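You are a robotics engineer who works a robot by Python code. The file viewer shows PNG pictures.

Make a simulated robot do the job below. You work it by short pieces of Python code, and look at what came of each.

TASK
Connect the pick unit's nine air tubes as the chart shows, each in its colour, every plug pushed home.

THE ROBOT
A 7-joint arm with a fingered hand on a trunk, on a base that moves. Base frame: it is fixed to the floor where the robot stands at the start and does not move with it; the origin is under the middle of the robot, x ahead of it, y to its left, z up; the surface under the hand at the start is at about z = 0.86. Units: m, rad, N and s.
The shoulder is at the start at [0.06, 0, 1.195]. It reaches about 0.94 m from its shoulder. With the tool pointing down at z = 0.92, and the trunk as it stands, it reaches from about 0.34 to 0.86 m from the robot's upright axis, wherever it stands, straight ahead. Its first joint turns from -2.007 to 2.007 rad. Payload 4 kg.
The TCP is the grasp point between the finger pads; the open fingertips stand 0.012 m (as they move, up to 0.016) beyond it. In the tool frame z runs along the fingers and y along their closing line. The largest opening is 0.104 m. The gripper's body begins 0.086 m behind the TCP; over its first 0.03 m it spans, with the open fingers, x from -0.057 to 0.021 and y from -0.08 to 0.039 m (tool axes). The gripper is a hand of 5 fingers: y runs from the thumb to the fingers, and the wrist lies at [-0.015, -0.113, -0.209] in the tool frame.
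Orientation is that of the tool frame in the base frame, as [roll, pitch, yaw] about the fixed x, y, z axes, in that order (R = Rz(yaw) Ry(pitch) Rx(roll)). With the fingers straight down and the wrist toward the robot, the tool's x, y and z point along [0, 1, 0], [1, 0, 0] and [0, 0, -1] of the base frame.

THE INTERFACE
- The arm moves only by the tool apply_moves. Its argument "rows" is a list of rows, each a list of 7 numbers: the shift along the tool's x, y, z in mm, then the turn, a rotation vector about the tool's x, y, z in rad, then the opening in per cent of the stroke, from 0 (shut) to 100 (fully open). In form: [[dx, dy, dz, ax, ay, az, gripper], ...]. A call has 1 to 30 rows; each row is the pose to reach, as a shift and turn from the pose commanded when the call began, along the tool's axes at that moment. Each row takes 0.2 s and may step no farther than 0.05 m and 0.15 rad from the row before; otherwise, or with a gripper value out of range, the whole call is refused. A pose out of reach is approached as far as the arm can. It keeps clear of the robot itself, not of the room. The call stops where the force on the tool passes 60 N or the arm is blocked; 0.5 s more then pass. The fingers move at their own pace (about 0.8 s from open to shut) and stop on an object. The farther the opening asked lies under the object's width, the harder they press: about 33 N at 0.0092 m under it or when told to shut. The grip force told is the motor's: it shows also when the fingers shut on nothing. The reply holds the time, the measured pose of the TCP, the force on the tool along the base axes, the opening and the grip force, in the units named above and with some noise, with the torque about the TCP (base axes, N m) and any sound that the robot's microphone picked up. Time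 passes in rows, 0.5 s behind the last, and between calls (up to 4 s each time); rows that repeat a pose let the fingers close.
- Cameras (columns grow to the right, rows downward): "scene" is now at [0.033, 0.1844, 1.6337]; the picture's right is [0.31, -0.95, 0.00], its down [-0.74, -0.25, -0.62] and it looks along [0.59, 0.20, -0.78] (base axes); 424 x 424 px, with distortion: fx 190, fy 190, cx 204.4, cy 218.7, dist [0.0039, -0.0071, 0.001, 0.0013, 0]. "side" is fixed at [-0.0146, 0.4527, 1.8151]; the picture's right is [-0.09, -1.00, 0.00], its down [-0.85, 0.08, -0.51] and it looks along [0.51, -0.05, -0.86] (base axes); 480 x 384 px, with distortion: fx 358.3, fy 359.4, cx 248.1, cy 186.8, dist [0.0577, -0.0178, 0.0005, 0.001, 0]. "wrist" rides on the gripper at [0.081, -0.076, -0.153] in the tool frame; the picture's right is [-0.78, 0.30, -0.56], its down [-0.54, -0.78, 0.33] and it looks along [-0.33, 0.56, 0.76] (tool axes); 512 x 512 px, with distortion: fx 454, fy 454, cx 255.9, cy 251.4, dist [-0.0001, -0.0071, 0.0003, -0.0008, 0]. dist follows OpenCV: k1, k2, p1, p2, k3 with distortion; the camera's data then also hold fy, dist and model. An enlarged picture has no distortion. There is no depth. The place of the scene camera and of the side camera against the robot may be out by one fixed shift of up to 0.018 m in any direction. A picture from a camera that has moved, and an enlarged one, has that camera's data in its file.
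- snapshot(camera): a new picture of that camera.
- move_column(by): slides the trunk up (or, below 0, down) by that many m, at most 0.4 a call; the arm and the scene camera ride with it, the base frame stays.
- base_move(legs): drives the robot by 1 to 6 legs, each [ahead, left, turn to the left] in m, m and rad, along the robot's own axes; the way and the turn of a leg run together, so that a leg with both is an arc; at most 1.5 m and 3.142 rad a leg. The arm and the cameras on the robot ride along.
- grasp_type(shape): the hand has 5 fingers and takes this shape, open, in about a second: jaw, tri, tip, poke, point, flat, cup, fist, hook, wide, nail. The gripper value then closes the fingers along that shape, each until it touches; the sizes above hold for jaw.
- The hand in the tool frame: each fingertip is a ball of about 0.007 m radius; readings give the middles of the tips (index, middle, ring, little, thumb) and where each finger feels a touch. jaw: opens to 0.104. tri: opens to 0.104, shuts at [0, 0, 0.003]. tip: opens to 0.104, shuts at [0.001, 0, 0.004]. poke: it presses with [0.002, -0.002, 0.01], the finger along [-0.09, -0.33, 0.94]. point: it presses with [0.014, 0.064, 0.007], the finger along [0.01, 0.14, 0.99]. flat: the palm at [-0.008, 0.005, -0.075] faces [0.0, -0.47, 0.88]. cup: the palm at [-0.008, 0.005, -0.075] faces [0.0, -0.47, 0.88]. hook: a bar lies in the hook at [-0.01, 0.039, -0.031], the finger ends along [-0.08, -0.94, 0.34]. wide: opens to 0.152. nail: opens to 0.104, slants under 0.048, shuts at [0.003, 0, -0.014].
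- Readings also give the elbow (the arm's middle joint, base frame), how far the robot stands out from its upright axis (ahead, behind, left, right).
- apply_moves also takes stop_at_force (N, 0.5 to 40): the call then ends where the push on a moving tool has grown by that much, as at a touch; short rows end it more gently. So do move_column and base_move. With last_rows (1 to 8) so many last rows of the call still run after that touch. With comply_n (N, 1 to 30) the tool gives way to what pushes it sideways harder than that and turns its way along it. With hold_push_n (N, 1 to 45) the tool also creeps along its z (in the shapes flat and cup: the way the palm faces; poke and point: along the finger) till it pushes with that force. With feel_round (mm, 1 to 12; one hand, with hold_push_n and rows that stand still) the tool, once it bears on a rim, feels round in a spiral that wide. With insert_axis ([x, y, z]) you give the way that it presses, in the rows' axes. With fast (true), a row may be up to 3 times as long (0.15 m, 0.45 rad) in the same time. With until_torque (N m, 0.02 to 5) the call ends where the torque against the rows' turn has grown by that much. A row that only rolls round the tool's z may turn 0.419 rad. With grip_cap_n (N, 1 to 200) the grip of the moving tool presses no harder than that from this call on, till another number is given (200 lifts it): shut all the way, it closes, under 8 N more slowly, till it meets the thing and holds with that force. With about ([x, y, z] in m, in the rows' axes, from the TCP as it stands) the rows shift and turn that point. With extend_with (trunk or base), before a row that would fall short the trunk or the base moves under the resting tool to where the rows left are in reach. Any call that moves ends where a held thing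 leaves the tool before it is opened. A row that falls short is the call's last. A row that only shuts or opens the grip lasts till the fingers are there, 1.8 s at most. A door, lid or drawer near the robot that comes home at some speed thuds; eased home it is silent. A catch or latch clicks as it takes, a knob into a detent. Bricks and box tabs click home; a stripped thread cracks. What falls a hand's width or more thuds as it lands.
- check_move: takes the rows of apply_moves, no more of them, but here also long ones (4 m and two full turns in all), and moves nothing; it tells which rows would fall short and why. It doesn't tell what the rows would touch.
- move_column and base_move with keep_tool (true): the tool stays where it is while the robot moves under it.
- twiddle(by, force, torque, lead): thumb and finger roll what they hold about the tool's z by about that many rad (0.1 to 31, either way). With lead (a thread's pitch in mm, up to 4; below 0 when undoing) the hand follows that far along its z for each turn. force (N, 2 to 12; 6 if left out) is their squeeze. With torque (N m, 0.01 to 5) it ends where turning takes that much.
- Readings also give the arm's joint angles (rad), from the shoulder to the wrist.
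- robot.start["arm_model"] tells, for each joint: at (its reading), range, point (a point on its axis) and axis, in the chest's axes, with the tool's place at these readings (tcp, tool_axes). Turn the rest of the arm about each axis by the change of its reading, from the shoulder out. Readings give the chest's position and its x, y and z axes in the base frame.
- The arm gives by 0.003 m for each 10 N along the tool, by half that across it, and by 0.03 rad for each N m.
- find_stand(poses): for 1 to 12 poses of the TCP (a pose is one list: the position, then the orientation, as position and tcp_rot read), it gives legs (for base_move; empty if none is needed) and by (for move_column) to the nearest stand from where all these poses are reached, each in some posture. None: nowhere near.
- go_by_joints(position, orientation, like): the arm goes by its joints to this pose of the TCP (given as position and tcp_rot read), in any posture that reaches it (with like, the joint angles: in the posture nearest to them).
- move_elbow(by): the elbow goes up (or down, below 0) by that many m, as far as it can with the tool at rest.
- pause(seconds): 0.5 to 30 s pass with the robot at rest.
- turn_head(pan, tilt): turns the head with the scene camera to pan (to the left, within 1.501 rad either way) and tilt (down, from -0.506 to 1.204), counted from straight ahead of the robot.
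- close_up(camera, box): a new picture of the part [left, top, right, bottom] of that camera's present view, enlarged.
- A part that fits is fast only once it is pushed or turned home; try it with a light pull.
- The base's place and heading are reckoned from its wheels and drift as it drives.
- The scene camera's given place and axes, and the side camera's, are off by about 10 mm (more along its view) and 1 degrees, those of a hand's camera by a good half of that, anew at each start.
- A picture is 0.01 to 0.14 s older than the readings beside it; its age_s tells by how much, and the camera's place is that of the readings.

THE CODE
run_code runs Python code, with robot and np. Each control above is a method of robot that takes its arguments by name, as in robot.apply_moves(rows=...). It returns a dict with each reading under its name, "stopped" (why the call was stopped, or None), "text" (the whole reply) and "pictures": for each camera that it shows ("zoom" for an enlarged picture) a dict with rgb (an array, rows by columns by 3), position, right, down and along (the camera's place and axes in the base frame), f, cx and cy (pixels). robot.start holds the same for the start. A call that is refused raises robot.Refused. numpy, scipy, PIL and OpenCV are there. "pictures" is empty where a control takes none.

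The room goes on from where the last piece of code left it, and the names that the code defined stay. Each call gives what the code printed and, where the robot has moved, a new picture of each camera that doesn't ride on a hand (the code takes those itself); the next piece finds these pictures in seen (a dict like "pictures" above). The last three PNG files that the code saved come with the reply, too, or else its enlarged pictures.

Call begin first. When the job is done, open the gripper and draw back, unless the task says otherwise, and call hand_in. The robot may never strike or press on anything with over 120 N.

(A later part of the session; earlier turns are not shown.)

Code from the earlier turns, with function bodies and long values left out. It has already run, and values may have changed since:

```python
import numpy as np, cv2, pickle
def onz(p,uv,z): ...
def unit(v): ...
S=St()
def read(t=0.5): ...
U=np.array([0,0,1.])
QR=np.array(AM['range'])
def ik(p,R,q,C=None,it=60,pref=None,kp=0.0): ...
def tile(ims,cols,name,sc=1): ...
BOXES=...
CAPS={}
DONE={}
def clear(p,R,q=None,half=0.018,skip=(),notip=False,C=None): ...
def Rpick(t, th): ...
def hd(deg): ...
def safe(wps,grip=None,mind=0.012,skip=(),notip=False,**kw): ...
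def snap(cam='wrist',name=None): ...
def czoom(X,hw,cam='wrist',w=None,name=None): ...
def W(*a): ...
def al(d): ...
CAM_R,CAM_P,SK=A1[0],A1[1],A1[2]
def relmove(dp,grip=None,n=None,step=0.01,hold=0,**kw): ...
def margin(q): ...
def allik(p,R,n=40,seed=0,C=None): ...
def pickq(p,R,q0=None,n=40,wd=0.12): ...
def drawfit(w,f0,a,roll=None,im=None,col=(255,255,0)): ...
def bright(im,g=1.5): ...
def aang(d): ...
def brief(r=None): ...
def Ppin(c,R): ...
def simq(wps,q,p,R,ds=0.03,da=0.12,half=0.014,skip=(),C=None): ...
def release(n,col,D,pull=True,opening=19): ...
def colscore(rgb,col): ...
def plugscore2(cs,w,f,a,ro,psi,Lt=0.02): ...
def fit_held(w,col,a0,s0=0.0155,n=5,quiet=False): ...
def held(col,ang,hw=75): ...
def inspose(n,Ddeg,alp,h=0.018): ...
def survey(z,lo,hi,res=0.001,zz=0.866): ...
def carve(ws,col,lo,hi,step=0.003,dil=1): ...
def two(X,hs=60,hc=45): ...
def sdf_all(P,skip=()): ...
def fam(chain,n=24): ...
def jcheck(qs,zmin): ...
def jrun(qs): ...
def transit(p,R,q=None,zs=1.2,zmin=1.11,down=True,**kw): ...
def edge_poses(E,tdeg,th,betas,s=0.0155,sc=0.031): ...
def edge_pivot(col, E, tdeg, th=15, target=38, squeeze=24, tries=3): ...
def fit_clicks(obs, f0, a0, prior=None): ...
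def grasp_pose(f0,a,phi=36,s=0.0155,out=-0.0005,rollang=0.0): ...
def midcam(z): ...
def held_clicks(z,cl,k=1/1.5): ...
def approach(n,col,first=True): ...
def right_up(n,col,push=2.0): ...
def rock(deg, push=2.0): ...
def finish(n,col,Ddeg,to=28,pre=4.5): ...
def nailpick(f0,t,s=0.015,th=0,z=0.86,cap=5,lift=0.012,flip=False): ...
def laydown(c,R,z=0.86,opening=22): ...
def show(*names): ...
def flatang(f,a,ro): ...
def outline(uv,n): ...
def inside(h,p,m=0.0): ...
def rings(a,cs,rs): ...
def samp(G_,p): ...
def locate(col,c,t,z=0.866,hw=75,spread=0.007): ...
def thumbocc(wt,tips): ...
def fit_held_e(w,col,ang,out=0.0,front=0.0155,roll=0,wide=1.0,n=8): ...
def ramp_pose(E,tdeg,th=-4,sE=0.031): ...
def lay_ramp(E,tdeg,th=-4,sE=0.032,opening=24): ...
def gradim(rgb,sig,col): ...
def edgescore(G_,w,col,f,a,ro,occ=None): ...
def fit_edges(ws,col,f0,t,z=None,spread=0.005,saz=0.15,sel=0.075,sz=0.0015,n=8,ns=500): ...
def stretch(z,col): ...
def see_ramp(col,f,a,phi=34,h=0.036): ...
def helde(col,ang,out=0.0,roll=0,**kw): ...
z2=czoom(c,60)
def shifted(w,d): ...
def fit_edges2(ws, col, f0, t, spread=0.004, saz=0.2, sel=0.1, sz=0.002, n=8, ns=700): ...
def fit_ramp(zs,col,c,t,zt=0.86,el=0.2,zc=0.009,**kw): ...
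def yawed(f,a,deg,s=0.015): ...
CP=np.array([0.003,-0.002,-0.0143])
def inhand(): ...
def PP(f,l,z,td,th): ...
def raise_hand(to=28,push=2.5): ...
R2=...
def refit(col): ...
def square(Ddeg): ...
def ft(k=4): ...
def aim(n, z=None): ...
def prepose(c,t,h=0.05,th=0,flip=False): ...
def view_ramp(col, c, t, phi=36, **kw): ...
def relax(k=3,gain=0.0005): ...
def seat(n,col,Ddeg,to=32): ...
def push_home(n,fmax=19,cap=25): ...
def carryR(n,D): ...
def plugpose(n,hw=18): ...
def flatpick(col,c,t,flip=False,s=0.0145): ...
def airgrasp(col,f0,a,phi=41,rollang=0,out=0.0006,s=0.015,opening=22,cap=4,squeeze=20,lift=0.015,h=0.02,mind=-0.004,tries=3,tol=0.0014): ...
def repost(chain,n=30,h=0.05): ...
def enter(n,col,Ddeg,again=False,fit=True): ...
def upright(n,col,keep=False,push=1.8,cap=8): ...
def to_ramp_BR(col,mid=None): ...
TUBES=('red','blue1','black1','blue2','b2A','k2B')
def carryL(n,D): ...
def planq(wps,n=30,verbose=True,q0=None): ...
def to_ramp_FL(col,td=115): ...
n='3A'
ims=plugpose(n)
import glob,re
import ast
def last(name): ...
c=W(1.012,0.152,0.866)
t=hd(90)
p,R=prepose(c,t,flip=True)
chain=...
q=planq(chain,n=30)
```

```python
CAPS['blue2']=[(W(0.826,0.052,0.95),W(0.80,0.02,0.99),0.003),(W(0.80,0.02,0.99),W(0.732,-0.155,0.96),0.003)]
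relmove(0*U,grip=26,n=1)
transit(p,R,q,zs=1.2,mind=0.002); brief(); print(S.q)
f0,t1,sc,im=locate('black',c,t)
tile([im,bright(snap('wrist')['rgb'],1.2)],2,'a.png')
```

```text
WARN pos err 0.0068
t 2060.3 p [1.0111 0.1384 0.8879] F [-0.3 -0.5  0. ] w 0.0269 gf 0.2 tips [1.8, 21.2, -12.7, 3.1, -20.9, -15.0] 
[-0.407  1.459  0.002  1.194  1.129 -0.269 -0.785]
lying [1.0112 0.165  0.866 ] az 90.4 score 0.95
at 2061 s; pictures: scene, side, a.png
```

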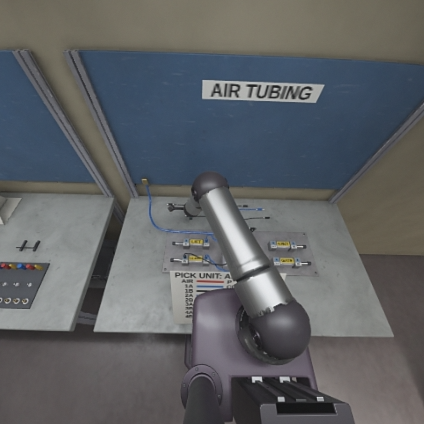

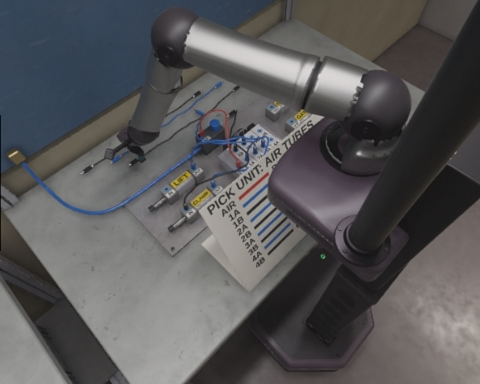

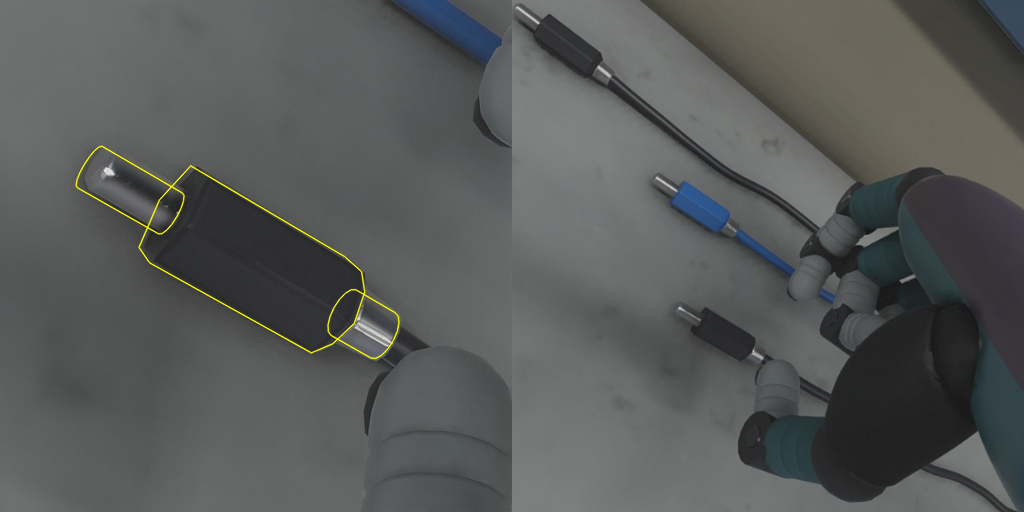

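```python
nailpick(f0,t1,s=0.0145,flip=True,cap=6)
i0=helde('black',180,out=-0.004,roll=30,wide=1.4)
tile([i0,bright(czoom(W(1.0,-0.05,0.87),70,'side'),1.3)],2,'a.png')
```

```text
STOPPED stopped in row 10: touch
t 2069.9 p [1.0106 0.148  0.8529] F [-0.4 -0.7  2.8] w 0.009 gf 6.9 tips [4.3, 10.0, -14.4, 3.1, -13.6, -15.3] i[3, 6, -12] t[3, -8, -13]
t 2070.9 p [1.0092 0.1475 0.8634] F [-0.6 -0.3  0.4] w 0.0067 gf 6.2 tips [3.7, 9.0, -13.9, 2.7, -13.4, -14.6] i[2, 4, -10] t[2, -8, -10]
held: angle 173.9 yaw -0.7 out -4.0 y -0.4 front 15.9 roll 25 score 0.74 tip [30.3 -2.7 -7.3]
at 2071 s; pictures: scene, side, a.png
```

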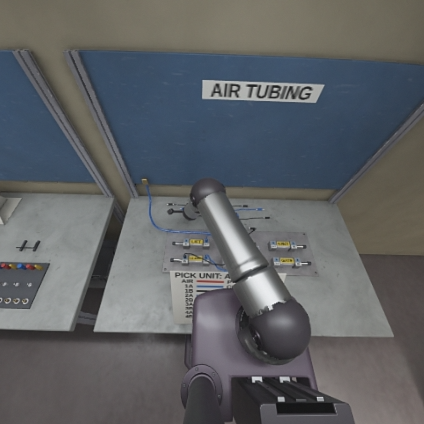

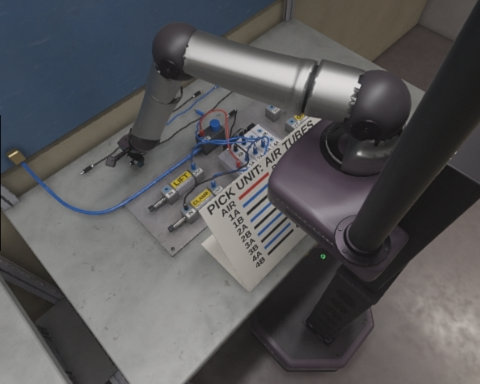

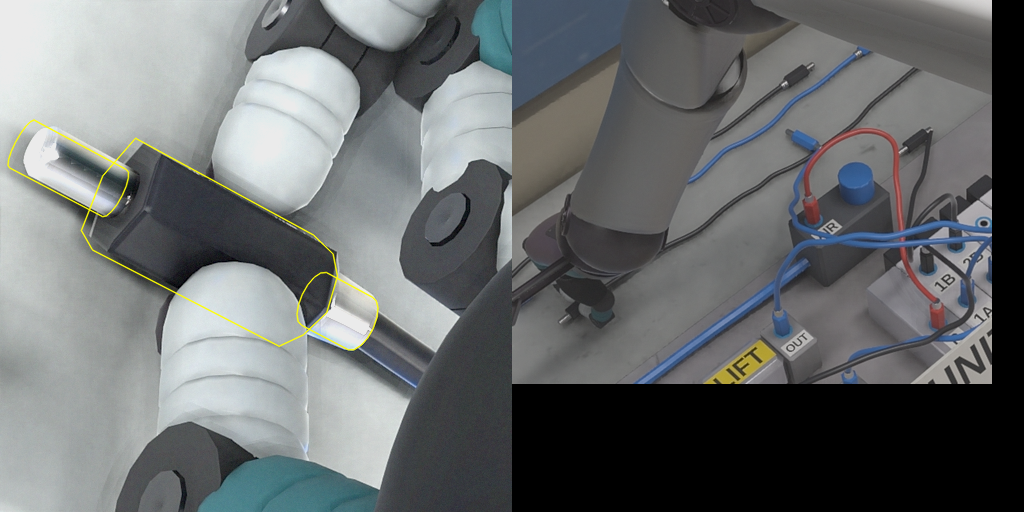

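```python
safe([PP(1.005,0.17,0.90,-90,0),PP(0.95,0.27,0.93,-90,0)],mind=0.002,ds=0.015,stop_at_force=2.5,skip=TUBES); brief()
i1=bright(czoom(W(1.0,-0.05,0.87),70,'side'),1.3)
safe([PP(0.88,0.31,0.94,-90,0)],mind=0.002,ds=0.015,stop_at_force=2.5,skip=TUBES); brief()
tile([i1,bright(czoom(W(1.0,-0.05,0.87),70,'side'),1.3),bright(czoom(W(1.0,-0.05,0.87),40,'scene'),1.3)],3,'a.png')
```

```text
t 2077.3 p [0.9496 0.2664 0.9163] F [ 0.7 -0.1  0. ] w 0.0063 gf 5.9 tips [3.7, 9.0, -13.9, 2.7, -13.4, -14.6] i[1, 5, -8] t[3, -9, -12]
t 2081.3 p [0.8813 0.3081 0.9235] F [-0.3 -0.1  0.4] w 0.0063 gf 5.9 tips [3.7, 9.0, -13.9, 2.7, -13.4, -14.6] i[1, 4, -9] t[2, -7, -11]
at 2081 s; pictures: scene, side, a.png
```

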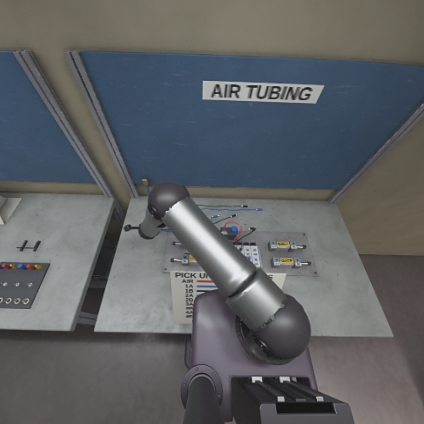

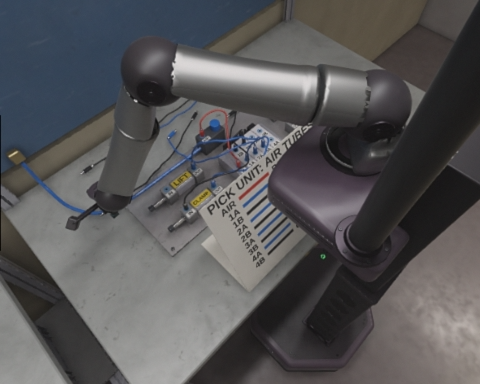

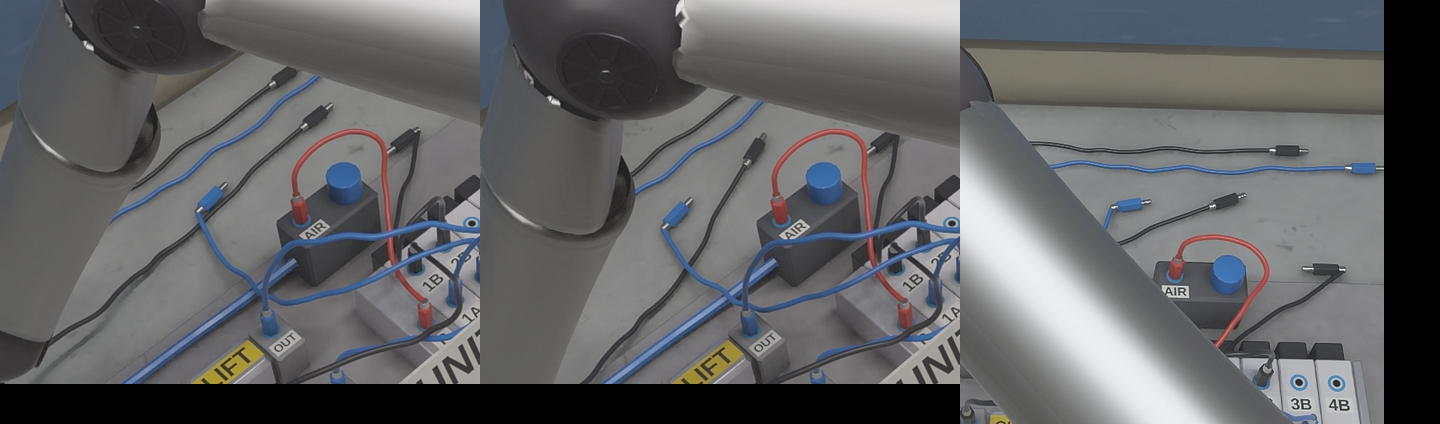

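```python
safe([PP(0.82,0.34,0.98,-90,0)],mind=0.002,ds=0.015,stop_at_force=2.5,skip=TUBES); brief()
i1=bright(czoom(W(0.95,0.05,0.87),70,'side'),1.3)
safe([PP(0.75,0.36,0.98,-90,0)],mind=0.002,ds=0.015,stop_at_force=2.5,skip=TUBES); brief()
tile([i1,bright(czoom(W(0.95,0.05,0.87),70,'side'),1.3),bright(czoom(W(0.95,0.05,0.87),40,'scene'),1.3)],3,'a.png')
```

```text
t 2085.1 p [0.8208 0.3381 0.9693] F [-0.3  0.7 -0.1] w 0.0063 gf 6.4 tips [3.7, 9.0, -13.9, 2.7, -13.4, -14.6] i[1, 4, -10] t[3, -8, -10]
t 2088.6 p [0.7515 0.3557 0.9634] F [ 0.7 -0.4 -0.3] w 0.0063 gf 5.6 tips [3.7, 9.0, -13.9, 2.7, -13.4, -14.6] i[1, 3, -10] t[4, -7, -11]
at 2089 s; pictures: scene, side, a.png
```

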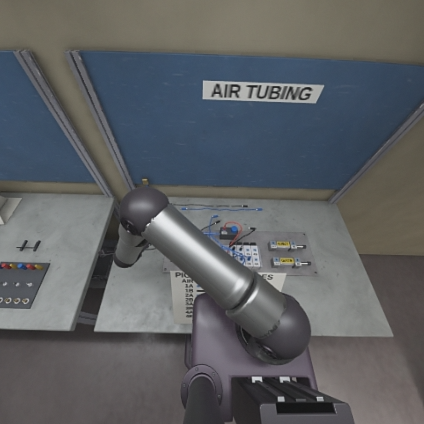

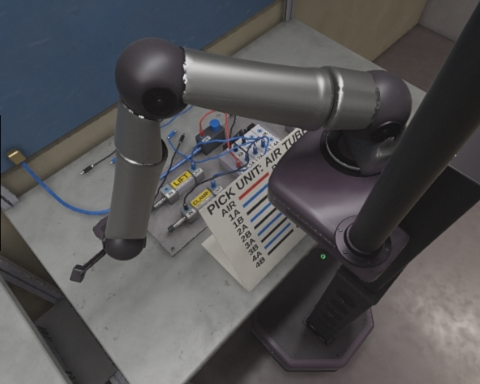

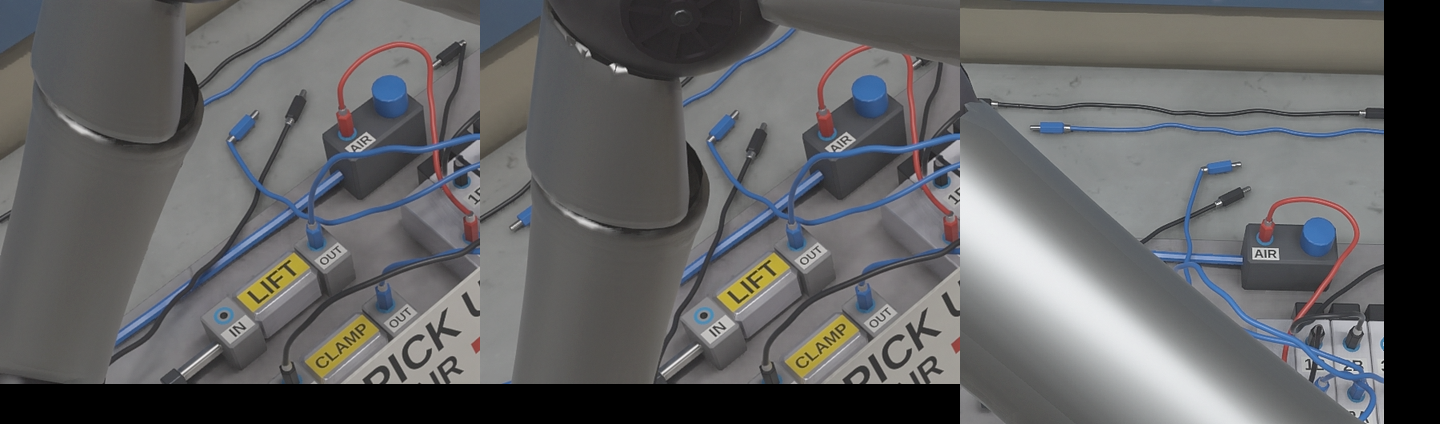

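```python
safe([PP(0.66,0.38,0.96,-90,0)],mind=0.002,ds=0.015,stop_at_force=2.5,skip=TUBES); brief()
i1=bright(czoom(W(0.9,0.12,0.87),70,'side'),1.3)
safe([PP(0.688,0.288,0.905,-88,4)],mind=0.002,ds=0.015,stop_at_force=2.5,skip=TUBES); brief()
i0=helde('black',176,out=-0.004,roll=25,wide=1.4)
tile([i1,bright(czoom(W(0.85,0.2,0.87),70,'side'),1.3),i0],3,'a.png'); last('ramp_pose')
```

```text
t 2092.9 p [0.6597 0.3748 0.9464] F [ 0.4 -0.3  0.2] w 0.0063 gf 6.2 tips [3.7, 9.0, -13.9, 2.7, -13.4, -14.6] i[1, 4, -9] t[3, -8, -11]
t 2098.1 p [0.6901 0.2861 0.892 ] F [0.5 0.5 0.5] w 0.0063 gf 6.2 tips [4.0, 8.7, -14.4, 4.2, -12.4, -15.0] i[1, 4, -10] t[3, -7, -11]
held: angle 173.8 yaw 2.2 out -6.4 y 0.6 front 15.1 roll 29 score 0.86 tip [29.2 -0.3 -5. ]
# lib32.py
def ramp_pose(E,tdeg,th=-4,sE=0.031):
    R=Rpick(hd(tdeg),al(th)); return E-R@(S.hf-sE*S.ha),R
at 2098 s; pictures: scene, side, a.png
```

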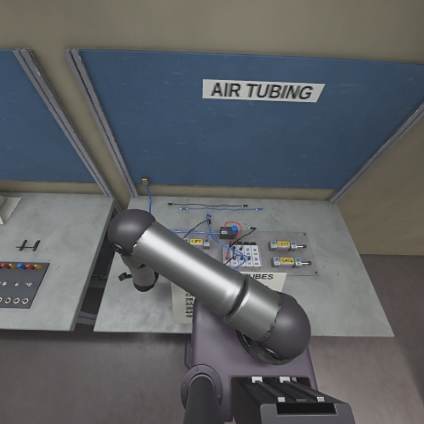

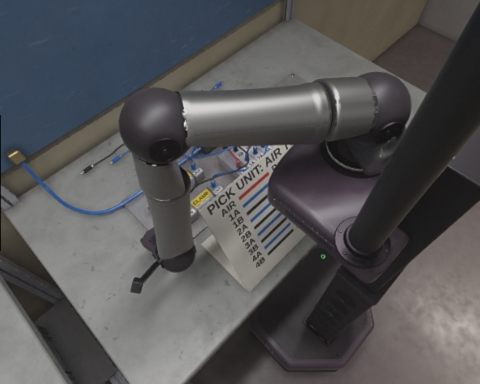

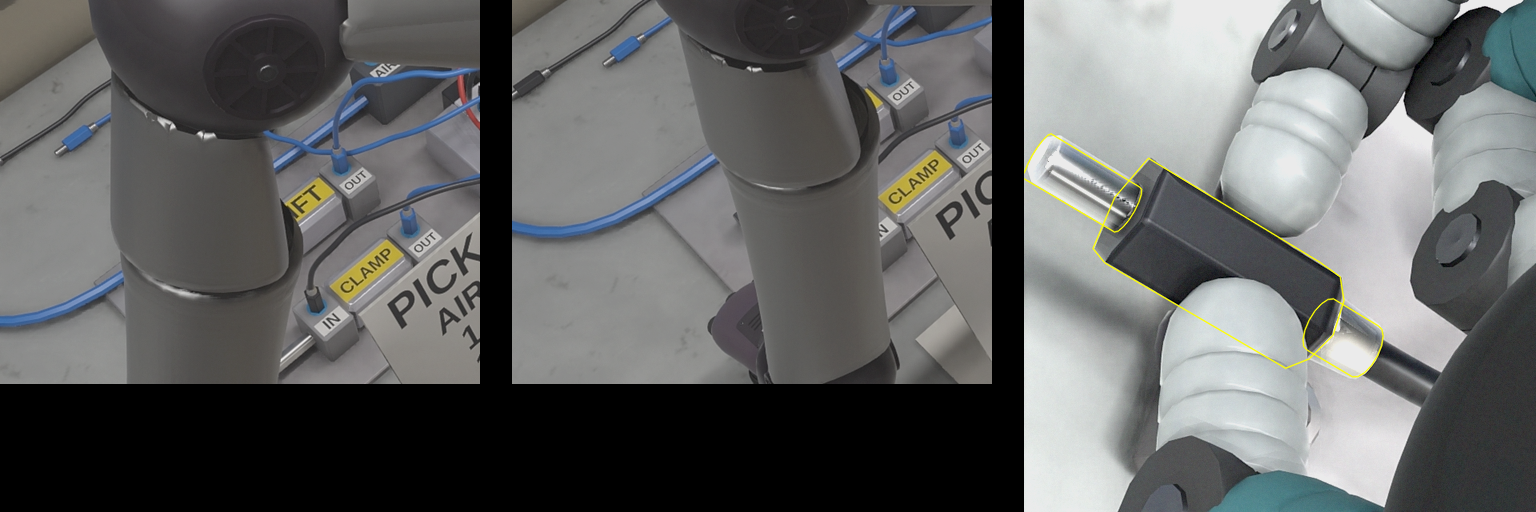

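```python
w=snap('wrist')
tile([bright(w['rgb'],1.2),bright(czoom(W(0.8,0.2,0.87),45,'scene'),1.3)],2,'a.png'); print(S.q)
```

```text
[-1.079  1.337  0.11   1.667  1.354 -0.71  -0.372]
at 2098 s; pictures: a.png
```

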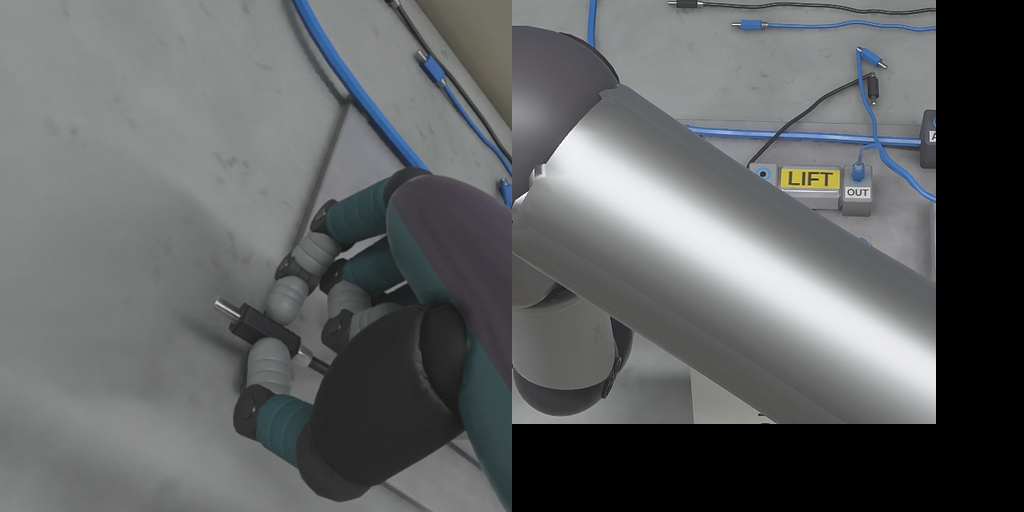

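```python
f,a=lay_ramp(W(0.684,0.2668,0.872),-76,th=6,sE=0.031,opening=30)
relmove(0.04*U,step=0.007); brief()
c=f-0.0135*a; z=czoom(c,70)
print(f,a)
tile([drawfit(z,f,a,None,stretch(z,'black')),bright(snap('wrist')['rgb'],1.2)],2,'a.png')
```

```text
STOPPED stopped in row 10: touch
t 2104.7 p [0.6823 0.279  0.8605] F [0.3 0.7 0. ] w 0.0065 gf 6.5 tips [4.0, 8.7, -14.4, 3.3, -13.3, -15.4] i[1, 4, -9] t[4, -8, -10]
ferrule at [0.6833 0.2664 0.8715]
t 2107.5 p [0.6841 0.2797 0.9014] F [-0.5 -0.5  0.3] w 0.0312 gf 0.0 tips [2.1, 23.1, -14.1, 2.4, -24.3, -15.4] 
[0.6773 0.2961 0.865 ] [-0.1949  0.9581 -0.2098]
at 2108 s; pictures: scene, side, a.png
```

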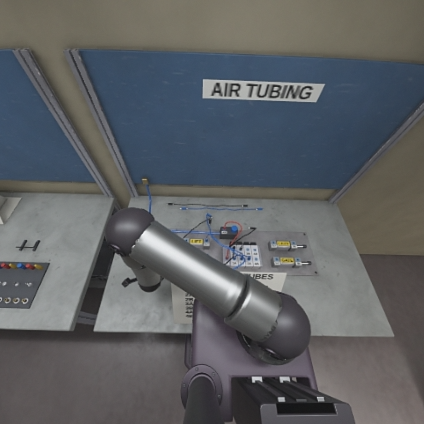

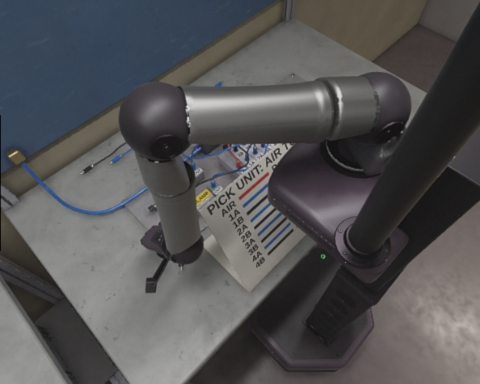

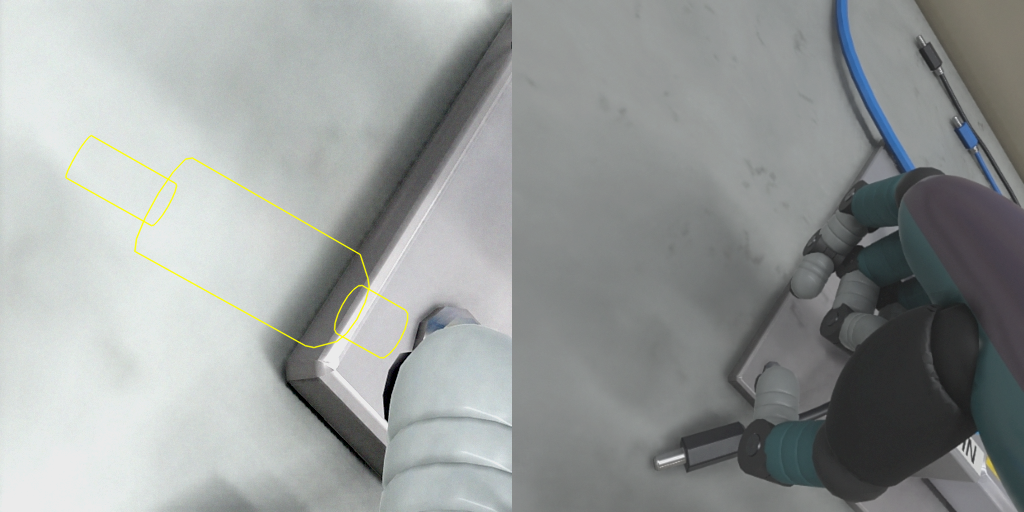

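```python
w0=snap('wrist')
print(onz(w0,(200,447),0.867),onz(w0,(147,463),0.863))
relmove(0.03*U+0.02*hd(0),step=0.007); read()
c=onz(w0,(200,447),0.867); z1=czoom(c,80)
tile([stretch(z1,'black'),bright(snap('wrist')['rgb'],1.2)],2,'a.png')
```

```text
[0.6455 0.2596 0.867 ] [0.6282 0.2743 0.863 ]
at 2110 s; pictures: scene, side, a.png
```

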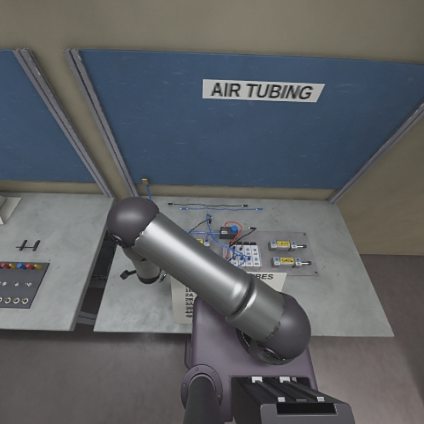

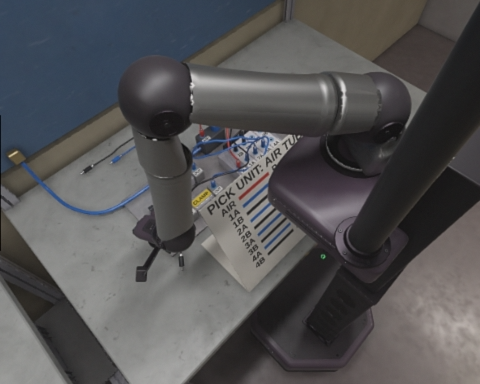

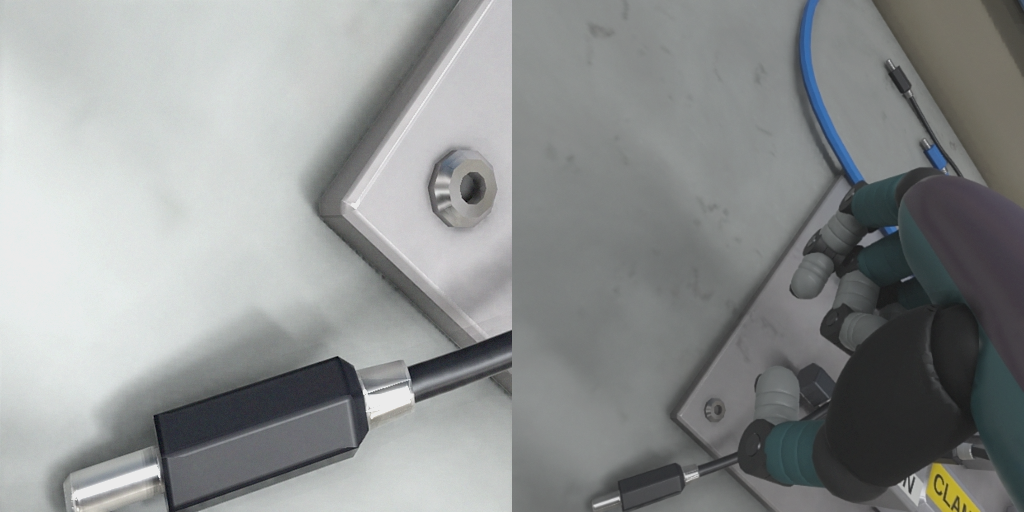

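```python
relmove(-0.055*hd(0)+0.0*U,step=0.01); read(); z1=czoom(c,65)
R2=Rpick(hd(-60),al(20)); safe([(Ppin(c+0.075*U+0.02*hd(-60),R2),R2)],mind=0.003); read(); z2=czoom(c,65)
f1,a1,fl,ims=fit_ramp([z1,z2],'black',c,hd(140),el=0.2)
tile(ims,2,'a.png'); last('fit_edges2')
```

```text
Traceback (most recent call last):
  File "code257", line 2, in <module>
    R2=Rpick(hd(-60),al(20)); safe([(Ppin(c+0.075*U+0.02*hd(-60),R2),R2)],mind=0.003); read(); z2=czoom(c,65)
                              ~~~~^^^^^^^^^^^^^^^^^^^^^^^^^^^^^^^^^^^^^^^^^^^^^^^^^^^
RuntimeError: unsafe: err 0.0000 [(-0.0002, 'chart', 'flange'), (0.0546, 'rodC', 'idx'), (0.0572, 'carriage', 'upper'), (0.0666, 'plate', 'tip')] q [-1.2044  1.2333  0.0263  1.9185  1.1166 -0.7487 -0.5446]
at 2112 s; pictures: scene, side, 2622_zoom.png
```

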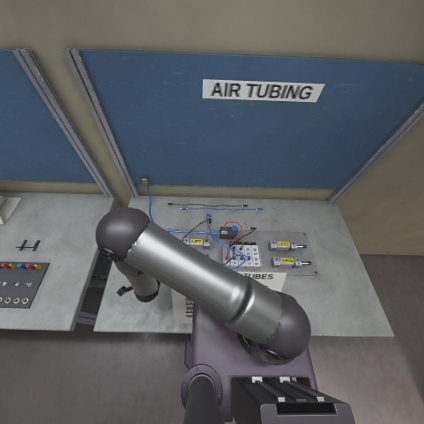

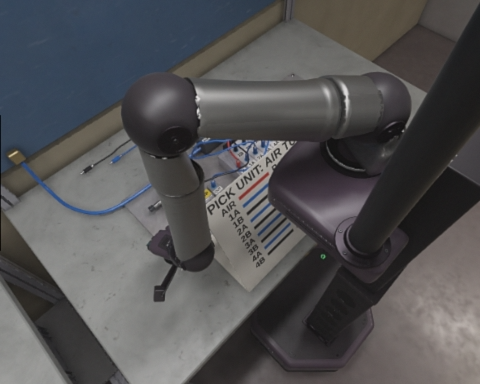

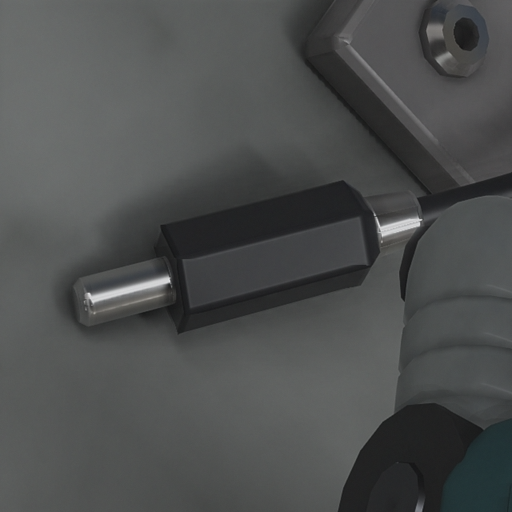

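```python
t=hd(140); a0=unit(t-0.2*U); c=W(c[0],c[1],0.869)
pg,Rg,nr=grasp_pose(c+0.0135*a0,a0,phi=40)
hfs,has=S.hf.copy(),S.ha.copy()
S.ha=aang(38); S.hf=CP+0.015*S.ha
for Dd in (-40,-20,0,20,120):
    p1,R1=inspose('LIFT_IN',Dd,46,0.0)
    o=pickq(p1,R1)
    print(Dd, None if o is None else (np.round(o,2), clear(p1,R1,o)[:4]))
Rv=Rpick(t,0)
for Dd in (-20,0,20):
    p1,R1=inspose('LIFT_IN',Dd,46,0.016)
    chain=[(pg-0.036*nr,Rg),(Ppin(c+0.05*U+0.016*t,Rv),Rv),(pg,Rg),(pg+0.02*U,Rg),PP(0.66,0.33,1.1,140,45),PP(0.66,0.36,1.37,140,60),PP(0.66,0.36,1.28,140,60),(p1+0.08*U+0.03*hd(140),R1),(p1,R1)]
    q=planq(chain,n=30)
```

```text
-40 (array([-0.09,  1.48,  0.04,  1.37,  1.39,  0.97, -1.74]), [(0.0159, 'LIFT_IN', 'knuckle'), (0.0193, 'LIFT', 'tip'), (0.0198, 'b2A', 'flange'), (0.0201, 'plugLIFT_OUT', 'flange')])
-20 (array([-0.14,  1.55,  0.03,  1.11,  1.04,  1.15, -1.58]), [(0.0183, 'LIFT_IN', 'tip'), (0.0193, 'LIFT', 'tip'), (0.0219, 'hose', 'knuckle'), (0.031, 'rodL', 'tip')])
0 (array([-0.22,  1.65, -0.01,  0.82,  0.82,  1.41, -1.53]), [(0.0183, 'LIFT_IN', 'tip'), (0.0193, 'LIFT', 'tip'), (0.0226, 'hose', 'knuckle'), (0.0263, 'carriage', 'upper')])
20 (array([-0.28,  1.8 ,  0.07,  0.47,  0.55,  1.67, -1.52]), [(0.0079, 'carriage', 'upper'), (0.0169, 'LIFT_IN', 'knuckle'), (0.0193, 'LIFT', 'tip'), (0.0248, 'hose', 'knuckle')])
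120 (array([-0.76,  1.74,  0.06,  0.59,  2.66, -1.72,  0.7 ]), [(0.0087, 'carriage', 'upper'), (0.0124, 'LIFT_IN', 'knuckle'), (0.02, 'LIFT', 'tip'), (0.0208, 'rodL', 'knuckle')])
plan q [-0.49  1.59  0.55  1.15  2.86 -1.22 -0.12] -> [ 0.39  1.8   0.98  1.15  2.84 -0.93  2.22] margin 0.00 clear 0.077 s6 0.83
plan q [-0.19  1.99  1.28  1.15  1.99 -1.55  0.25] -> [ 0.19  1.83  1.01  0.87  2.78 -1.3   2.08] margin 0.05 clear 0.063 s6 1.20
plan q [-0.2   1.96  1.24  1.15  2.04 -1.53  0.24] -> [-0.05  1.87  0.99  0.55  2.73 -1.63  1.87] margin 0.06 clear 0.064 s6 1.50
at 2112 s; pictures: none, as the robot has not moved
```

```python
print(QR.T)
last('simq'); last('qscore'); last('margin'); last('allik')
for q in allik(pg,Rg,30): print(np.round(q,2),round(margin(q),2))
for Dd in (-40,-30,-20):
    p1,R1=inspose('LIFT_IN',Dd,46,0.0); print(Dd)
    for q in allik(p1,R1,20): print('  ',np.round(q,2),round(margin(q),2))
```

```text
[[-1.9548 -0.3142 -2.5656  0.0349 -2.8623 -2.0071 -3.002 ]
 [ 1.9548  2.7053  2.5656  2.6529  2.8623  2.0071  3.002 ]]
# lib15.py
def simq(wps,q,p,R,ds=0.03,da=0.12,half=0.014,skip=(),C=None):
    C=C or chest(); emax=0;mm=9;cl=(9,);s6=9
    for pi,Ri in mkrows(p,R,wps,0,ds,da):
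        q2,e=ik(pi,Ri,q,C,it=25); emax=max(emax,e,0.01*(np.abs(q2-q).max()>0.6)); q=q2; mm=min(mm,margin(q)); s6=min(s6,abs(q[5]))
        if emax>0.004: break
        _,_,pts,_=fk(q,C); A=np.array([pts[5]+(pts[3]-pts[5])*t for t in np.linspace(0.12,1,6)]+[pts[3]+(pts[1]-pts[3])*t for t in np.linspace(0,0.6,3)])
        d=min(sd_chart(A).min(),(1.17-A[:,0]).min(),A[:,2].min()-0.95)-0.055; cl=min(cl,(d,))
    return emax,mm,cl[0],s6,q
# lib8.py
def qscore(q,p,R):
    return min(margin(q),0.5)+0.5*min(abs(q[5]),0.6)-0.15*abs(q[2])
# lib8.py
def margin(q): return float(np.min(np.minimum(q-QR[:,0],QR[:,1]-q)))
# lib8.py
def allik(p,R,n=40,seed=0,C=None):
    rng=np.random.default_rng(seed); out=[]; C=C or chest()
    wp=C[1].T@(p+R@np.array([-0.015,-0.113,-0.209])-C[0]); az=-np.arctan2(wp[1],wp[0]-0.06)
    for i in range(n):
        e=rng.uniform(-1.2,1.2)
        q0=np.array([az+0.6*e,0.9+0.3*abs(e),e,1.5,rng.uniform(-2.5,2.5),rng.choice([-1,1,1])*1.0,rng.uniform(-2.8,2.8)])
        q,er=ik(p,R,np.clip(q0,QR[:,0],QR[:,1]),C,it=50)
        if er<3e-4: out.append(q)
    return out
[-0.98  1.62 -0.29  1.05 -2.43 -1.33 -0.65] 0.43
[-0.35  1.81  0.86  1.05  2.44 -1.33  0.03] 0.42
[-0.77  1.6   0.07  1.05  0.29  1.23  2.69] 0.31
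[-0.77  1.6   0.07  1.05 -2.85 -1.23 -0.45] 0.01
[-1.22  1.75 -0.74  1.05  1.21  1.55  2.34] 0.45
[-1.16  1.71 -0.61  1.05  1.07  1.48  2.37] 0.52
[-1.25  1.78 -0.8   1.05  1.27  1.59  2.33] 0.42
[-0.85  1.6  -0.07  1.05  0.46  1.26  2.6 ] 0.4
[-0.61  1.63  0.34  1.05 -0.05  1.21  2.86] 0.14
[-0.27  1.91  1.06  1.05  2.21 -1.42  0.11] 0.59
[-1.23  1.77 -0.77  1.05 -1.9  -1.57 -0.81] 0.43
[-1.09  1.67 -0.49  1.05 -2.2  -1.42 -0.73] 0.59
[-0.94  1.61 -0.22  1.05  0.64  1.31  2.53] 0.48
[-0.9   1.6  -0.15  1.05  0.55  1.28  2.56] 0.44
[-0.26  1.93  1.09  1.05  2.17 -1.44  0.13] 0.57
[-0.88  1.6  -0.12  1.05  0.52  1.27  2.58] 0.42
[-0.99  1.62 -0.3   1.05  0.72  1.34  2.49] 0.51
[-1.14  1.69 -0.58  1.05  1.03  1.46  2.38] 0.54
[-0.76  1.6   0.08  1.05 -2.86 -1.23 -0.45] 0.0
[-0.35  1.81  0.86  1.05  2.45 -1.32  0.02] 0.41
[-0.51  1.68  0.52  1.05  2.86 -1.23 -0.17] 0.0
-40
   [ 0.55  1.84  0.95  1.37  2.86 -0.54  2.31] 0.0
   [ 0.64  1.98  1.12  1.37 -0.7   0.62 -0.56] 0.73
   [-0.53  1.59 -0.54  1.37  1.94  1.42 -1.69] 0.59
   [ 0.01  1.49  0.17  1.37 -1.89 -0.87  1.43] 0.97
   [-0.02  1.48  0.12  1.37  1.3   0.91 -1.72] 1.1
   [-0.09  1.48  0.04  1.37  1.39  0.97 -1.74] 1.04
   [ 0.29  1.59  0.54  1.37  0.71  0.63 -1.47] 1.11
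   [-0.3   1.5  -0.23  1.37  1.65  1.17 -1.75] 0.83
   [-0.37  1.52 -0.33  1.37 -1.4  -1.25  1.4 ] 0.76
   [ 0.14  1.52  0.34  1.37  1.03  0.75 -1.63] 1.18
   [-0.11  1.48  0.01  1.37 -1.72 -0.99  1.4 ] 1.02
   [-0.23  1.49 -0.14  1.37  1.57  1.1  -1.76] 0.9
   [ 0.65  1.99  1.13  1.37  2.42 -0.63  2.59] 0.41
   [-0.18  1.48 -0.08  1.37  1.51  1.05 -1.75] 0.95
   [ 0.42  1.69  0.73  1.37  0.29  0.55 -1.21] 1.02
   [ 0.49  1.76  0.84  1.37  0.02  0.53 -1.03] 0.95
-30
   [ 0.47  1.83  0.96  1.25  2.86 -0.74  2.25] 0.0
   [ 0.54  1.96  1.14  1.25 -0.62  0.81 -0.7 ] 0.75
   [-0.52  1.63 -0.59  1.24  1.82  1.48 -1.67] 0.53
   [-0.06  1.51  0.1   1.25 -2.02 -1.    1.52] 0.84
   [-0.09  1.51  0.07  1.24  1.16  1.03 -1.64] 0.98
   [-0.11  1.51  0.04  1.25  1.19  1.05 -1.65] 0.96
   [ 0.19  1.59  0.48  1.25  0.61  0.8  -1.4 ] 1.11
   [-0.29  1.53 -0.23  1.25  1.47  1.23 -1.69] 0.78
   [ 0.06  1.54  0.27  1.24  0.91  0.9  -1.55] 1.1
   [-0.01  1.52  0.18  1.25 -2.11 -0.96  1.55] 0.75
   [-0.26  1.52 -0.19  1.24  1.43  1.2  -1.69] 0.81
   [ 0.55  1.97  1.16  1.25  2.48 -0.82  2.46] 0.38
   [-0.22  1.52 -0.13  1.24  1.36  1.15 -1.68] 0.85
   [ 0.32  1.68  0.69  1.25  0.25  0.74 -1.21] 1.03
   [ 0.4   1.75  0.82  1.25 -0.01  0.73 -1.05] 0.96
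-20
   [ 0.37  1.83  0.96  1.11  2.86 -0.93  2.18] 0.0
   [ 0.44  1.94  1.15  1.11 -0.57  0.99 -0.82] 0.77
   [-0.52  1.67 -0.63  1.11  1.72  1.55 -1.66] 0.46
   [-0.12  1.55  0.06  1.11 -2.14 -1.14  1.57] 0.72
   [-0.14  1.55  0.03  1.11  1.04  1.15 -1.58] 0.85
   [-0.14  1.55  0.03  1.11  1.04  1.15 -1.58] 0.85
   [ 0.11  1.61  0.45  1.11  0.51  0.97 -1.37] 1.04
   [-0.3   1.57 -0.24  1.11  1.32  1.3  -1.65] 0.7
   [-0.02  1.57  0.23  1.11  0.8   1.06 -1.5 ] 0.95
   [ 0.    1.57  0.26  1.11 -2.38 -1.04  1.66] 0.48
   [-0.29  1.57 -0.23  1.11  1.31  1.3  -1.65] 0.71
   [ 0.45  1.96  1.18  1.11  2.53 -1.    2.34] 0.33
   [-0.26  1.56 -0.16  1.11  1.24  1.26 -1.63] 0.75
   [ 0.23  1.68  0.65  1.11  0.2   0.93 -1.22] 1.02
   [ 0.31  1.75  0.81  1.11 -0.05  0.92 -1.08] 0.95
at 2112 s; pictures: none, as the robot has not moved
```

```python
qg,e=ik(pg,Rg,np.array([-1.09,1.67,-0.49,1.05,-2.2,-1.42,-0.73]),it=100)
for td,th in ((100,60),(80,60),(60,60),(100,45)):
  for Dd in (-20,0):
    p1,R1=inspose('LIFT_IN',Dd,46,0.016)
    chain=[(pg+0.02*U,Rg),PP(0.66,0.33,1.1,120,45),PP(0.64,0.36,1.37,td,th),PP(0.64,0.36,1.28,td,th),PP(0.72,0.3,1.15,70,10),PP(0.78,0.22,1.05,20,-30),(p1+0.03*U,R1),(p1,R1)]
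    e,mm,cl,s6,qe=simq(chain,qg,pg,Rg); print(td,th,Dd,round(e,4),round(mm,2),round(cl,3),round(s6,2),np.round(qe,2))
Rv=Rpick(t,0); print(simq([(pg-0.036*nr,Rg),(Ppin(c+0.05*U+0.016*t,Rv),Rv)],qg,pg,Rg))
print(clear(pg,Rg,qg)[:5])
```

```text
100 60 -20 0.0 0.32 0.078 1.43 [-0.48  1.6  -0.54  1.15 -1.52 -1.5   1.48]
100 60 0 0.0 0.32 0.078 1.43 [-0.49  1.69 -0.6   0.87 -1.71 -1.65  1.49]
80 60 -20 0.0 0.37 0.078 1.32 [-0.48  1.59 -0.53  1.15 -1.54 -1.49  1.47]
80 60 0 0.0 0.34 0.078 1.32 [-0.48  1.68 -0.58  0.87 -1.73 -1.64  1.49]
60 60 -20 0.0 0.37 0.078 0.96 [-0.46  1.59 -0.51  1.15 -1.56 -1.48  1.47]
60 60 0 0.0 0.35 0.078 0.96 [-0.47  1.68 -0.56  0.87 -1.75 -1.63  1.49]
100 45 -20 0.0 0.32 0.078 1.43 [-0.49  1.6  -0.55  1.15 -1.51 -1.51  1.48]
100 45 0 0.0 0.32 0.078 1.43 [-0.49  1.69 -0.6   0.87 -1.7  -1.66  1.49]
(np.float64(8.841118970190545e-06), 0.5345232530140642, np.float64(0.0759933125832451), np.float64(1.3533457758597187), array([-1.4202,  1.5565, -0.6558,  1.1941, -2.2956, -1.3561, -0.2986]))
[(0.0004, 'table', 'tip'), (0.0037, 'plate', 'thumb'), (0.0108, 'chart', 'idx'), (0.0173, 'carriage', 'upper'), (0.0233, 'rodC', 'thumb')]
at 2112 s; pictures: none, as the robot has not moved
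```

```python
pp=pg-0.045*nr; qq,e=ik(pp,Rg,qg,it=100)
relmove(0*U,grip=22,n=1)
transit(pp,Rg,qq,zs=1.15,zmin=1.05,mind=0.0); print(S.q)
f1,a1,fl,ims=view_ramp('black',c,t)
tile(ims,2,'a.png')
```

```text
[-1.14   1.546 -0.494  1.192 -2.21  -1.422 -0.745]
ramp f [0.6361 0.2682 0.8658] az 142.9 el -19.6 mid z 0.8710 flat 23 score 0.72 shift [ 0.7 -0. ]
at 2129 s; pictures: scene, side, a.png
```

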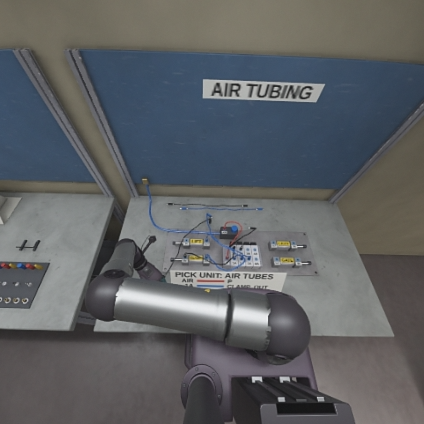

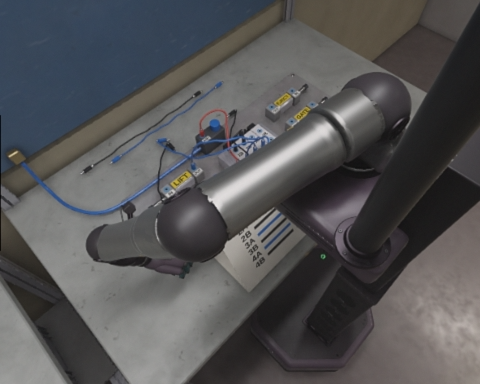

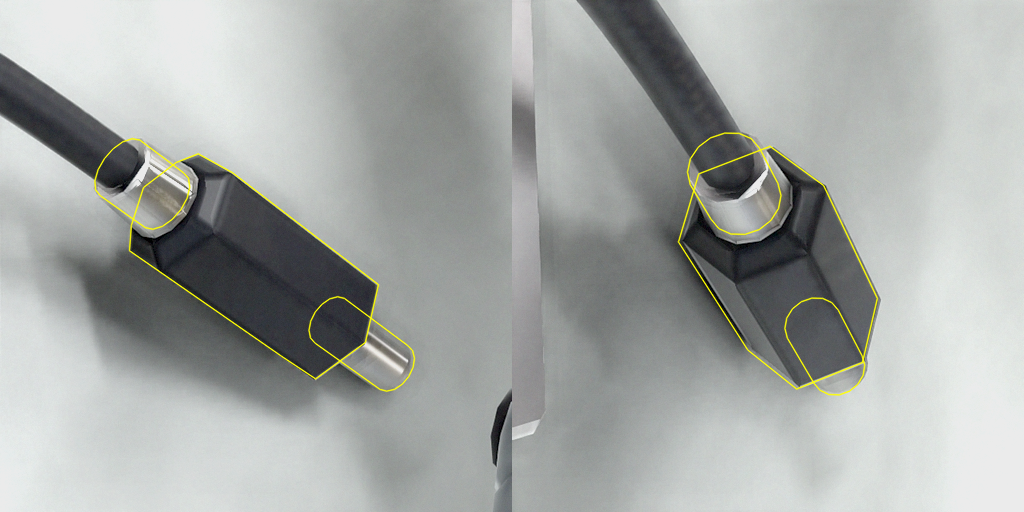

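```python
pg,Rg,nr=grasp_pose(f1,a1,phi=42,s=0.015,out=0.0006,rollang=5); print(clear(pg,Rg,ik(pg,Rg,S.q,it=60)[0])[:5])
ok,ims=airgrasp('black',f1,a1,phi=42,rollang=5,out=0.0006)
print(ok); tile(ims,2,'a.png')
```

```text
[(0.0015, 'table', 'tip'), (0.0052, 'plate', 'thumb'), (0.0131, 'carriage', 'upper'), (0.0171, 'chart', 'idx'), (0.0316, 'rodC', 'thumb')]
left over -0.2 mm
t 2136.3 p [0.6394 0.2635 0.8591] F [-0.  -0.1  0.3] w 0.0075 gf 3.8 tips [3.1, 10.6, -13.1, 2.7, -13.4, -14.6] i[3, 5, -13] t[3, -7, -14]
held: angle 41.5 yaw -1.7 out -0.9 y 0.3 front 14.1 roll 3 score 0.56 tip [-17.1  -2.4   2.3]
t 2140.6 p [0.6398 0.2649 0.8604] F [ 0.  -0.   0.2] w 0.0089 gf 3.6 tips [4.3, 10.0, -14.3, 2.7, -12.7, -16.0] i[3, 5, -13] t[3, -7, -15]
held: angle 41.5 yaw 0.0 out -0.0 y 0.6 front 14.8 roll -3 score 0.52 tip [-17.1  -1.4   3.4]
t 2141.7 p [0.6401 0.2649 0.8609] F [-0.  -0.1  1.2] w 0.0062 gf 20.0 tips [3.8, 9.0, -13.1, 1.7, -12.8, -14.5] i[1, 5, -9] t[0, -7, -10]
t 2142.9 p [0.6389 0.2649 0.8754] F [-0.5  0.5  0.1] w 0.0058 gf 20.0 tips [3.2, 10.0, -13.6, 3.6, -13.0, -14.7] i[0, 4, -9] t[1, -7, -9]
held: angle 40.7 yaw -2.4 out 0.6 y 0.5 front 15.1 roll -0 score 0.66 tip [-17.1  -2.7   3.8]
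True
at 2143 s; pictures: scene, side, a.png
```

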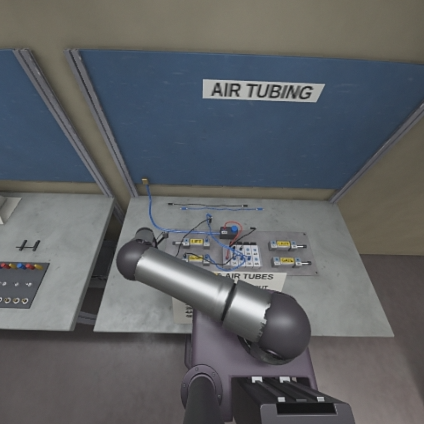

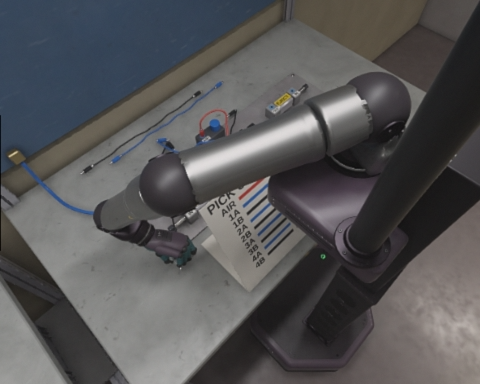

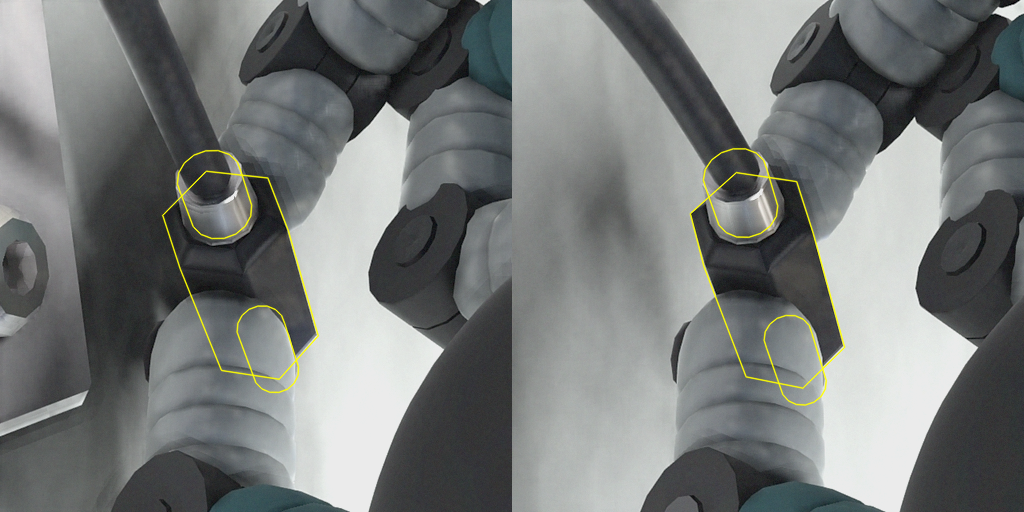

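```python
safe([PP(0.66,0.29,0.95,135,28),PP(0.80,0.36,1.10,110,45)],mind=0.0,ds=0.015,stop_at_force=2.5,skip=TUBES); brief()
i1=bright(czoom(W(0.92,0.1,0.87),40,'scene'),1.3)
safe([PP(0.84,0.36,1.26,100,60),PP(0.78,0.36,1.38,100,62)],mind=0.0,ds=0.015,stop_at_force=2.5,skip=TUBES); brief()
i0=refit('black')
tile([i1,i0,bright(snap('wrist')['rgb'],1.2)],3,'a.png')
```

```text
t 2155.0 p [0.7932 0.3711 1.0927] F [-0.5  0.4 -0.4] w 0.0058 gf 20.3 tips [3.2, 10.0, -13.6, 3.6, -13.0, -14.7] i[0, 5, -10] t[1, -8, -10]
t 2167.6 p [0.7798 0.3726 1.376 ] F [ 0.1  0.1 -1.5] w 0.0058 gf 20.2 tips [3.2, 10.0, -13.6, 3.6, -13.0, -14.7] i[0, 4, -9] t[1, -8, -10]
held: angle 35.3 yaw 0.8 out 1.1 y 0.6 front 13.7 roll 5 score 0.33 tip [-17.3  -1.    1.4]
at 2170 s; pictures: scene, side, a.png
```

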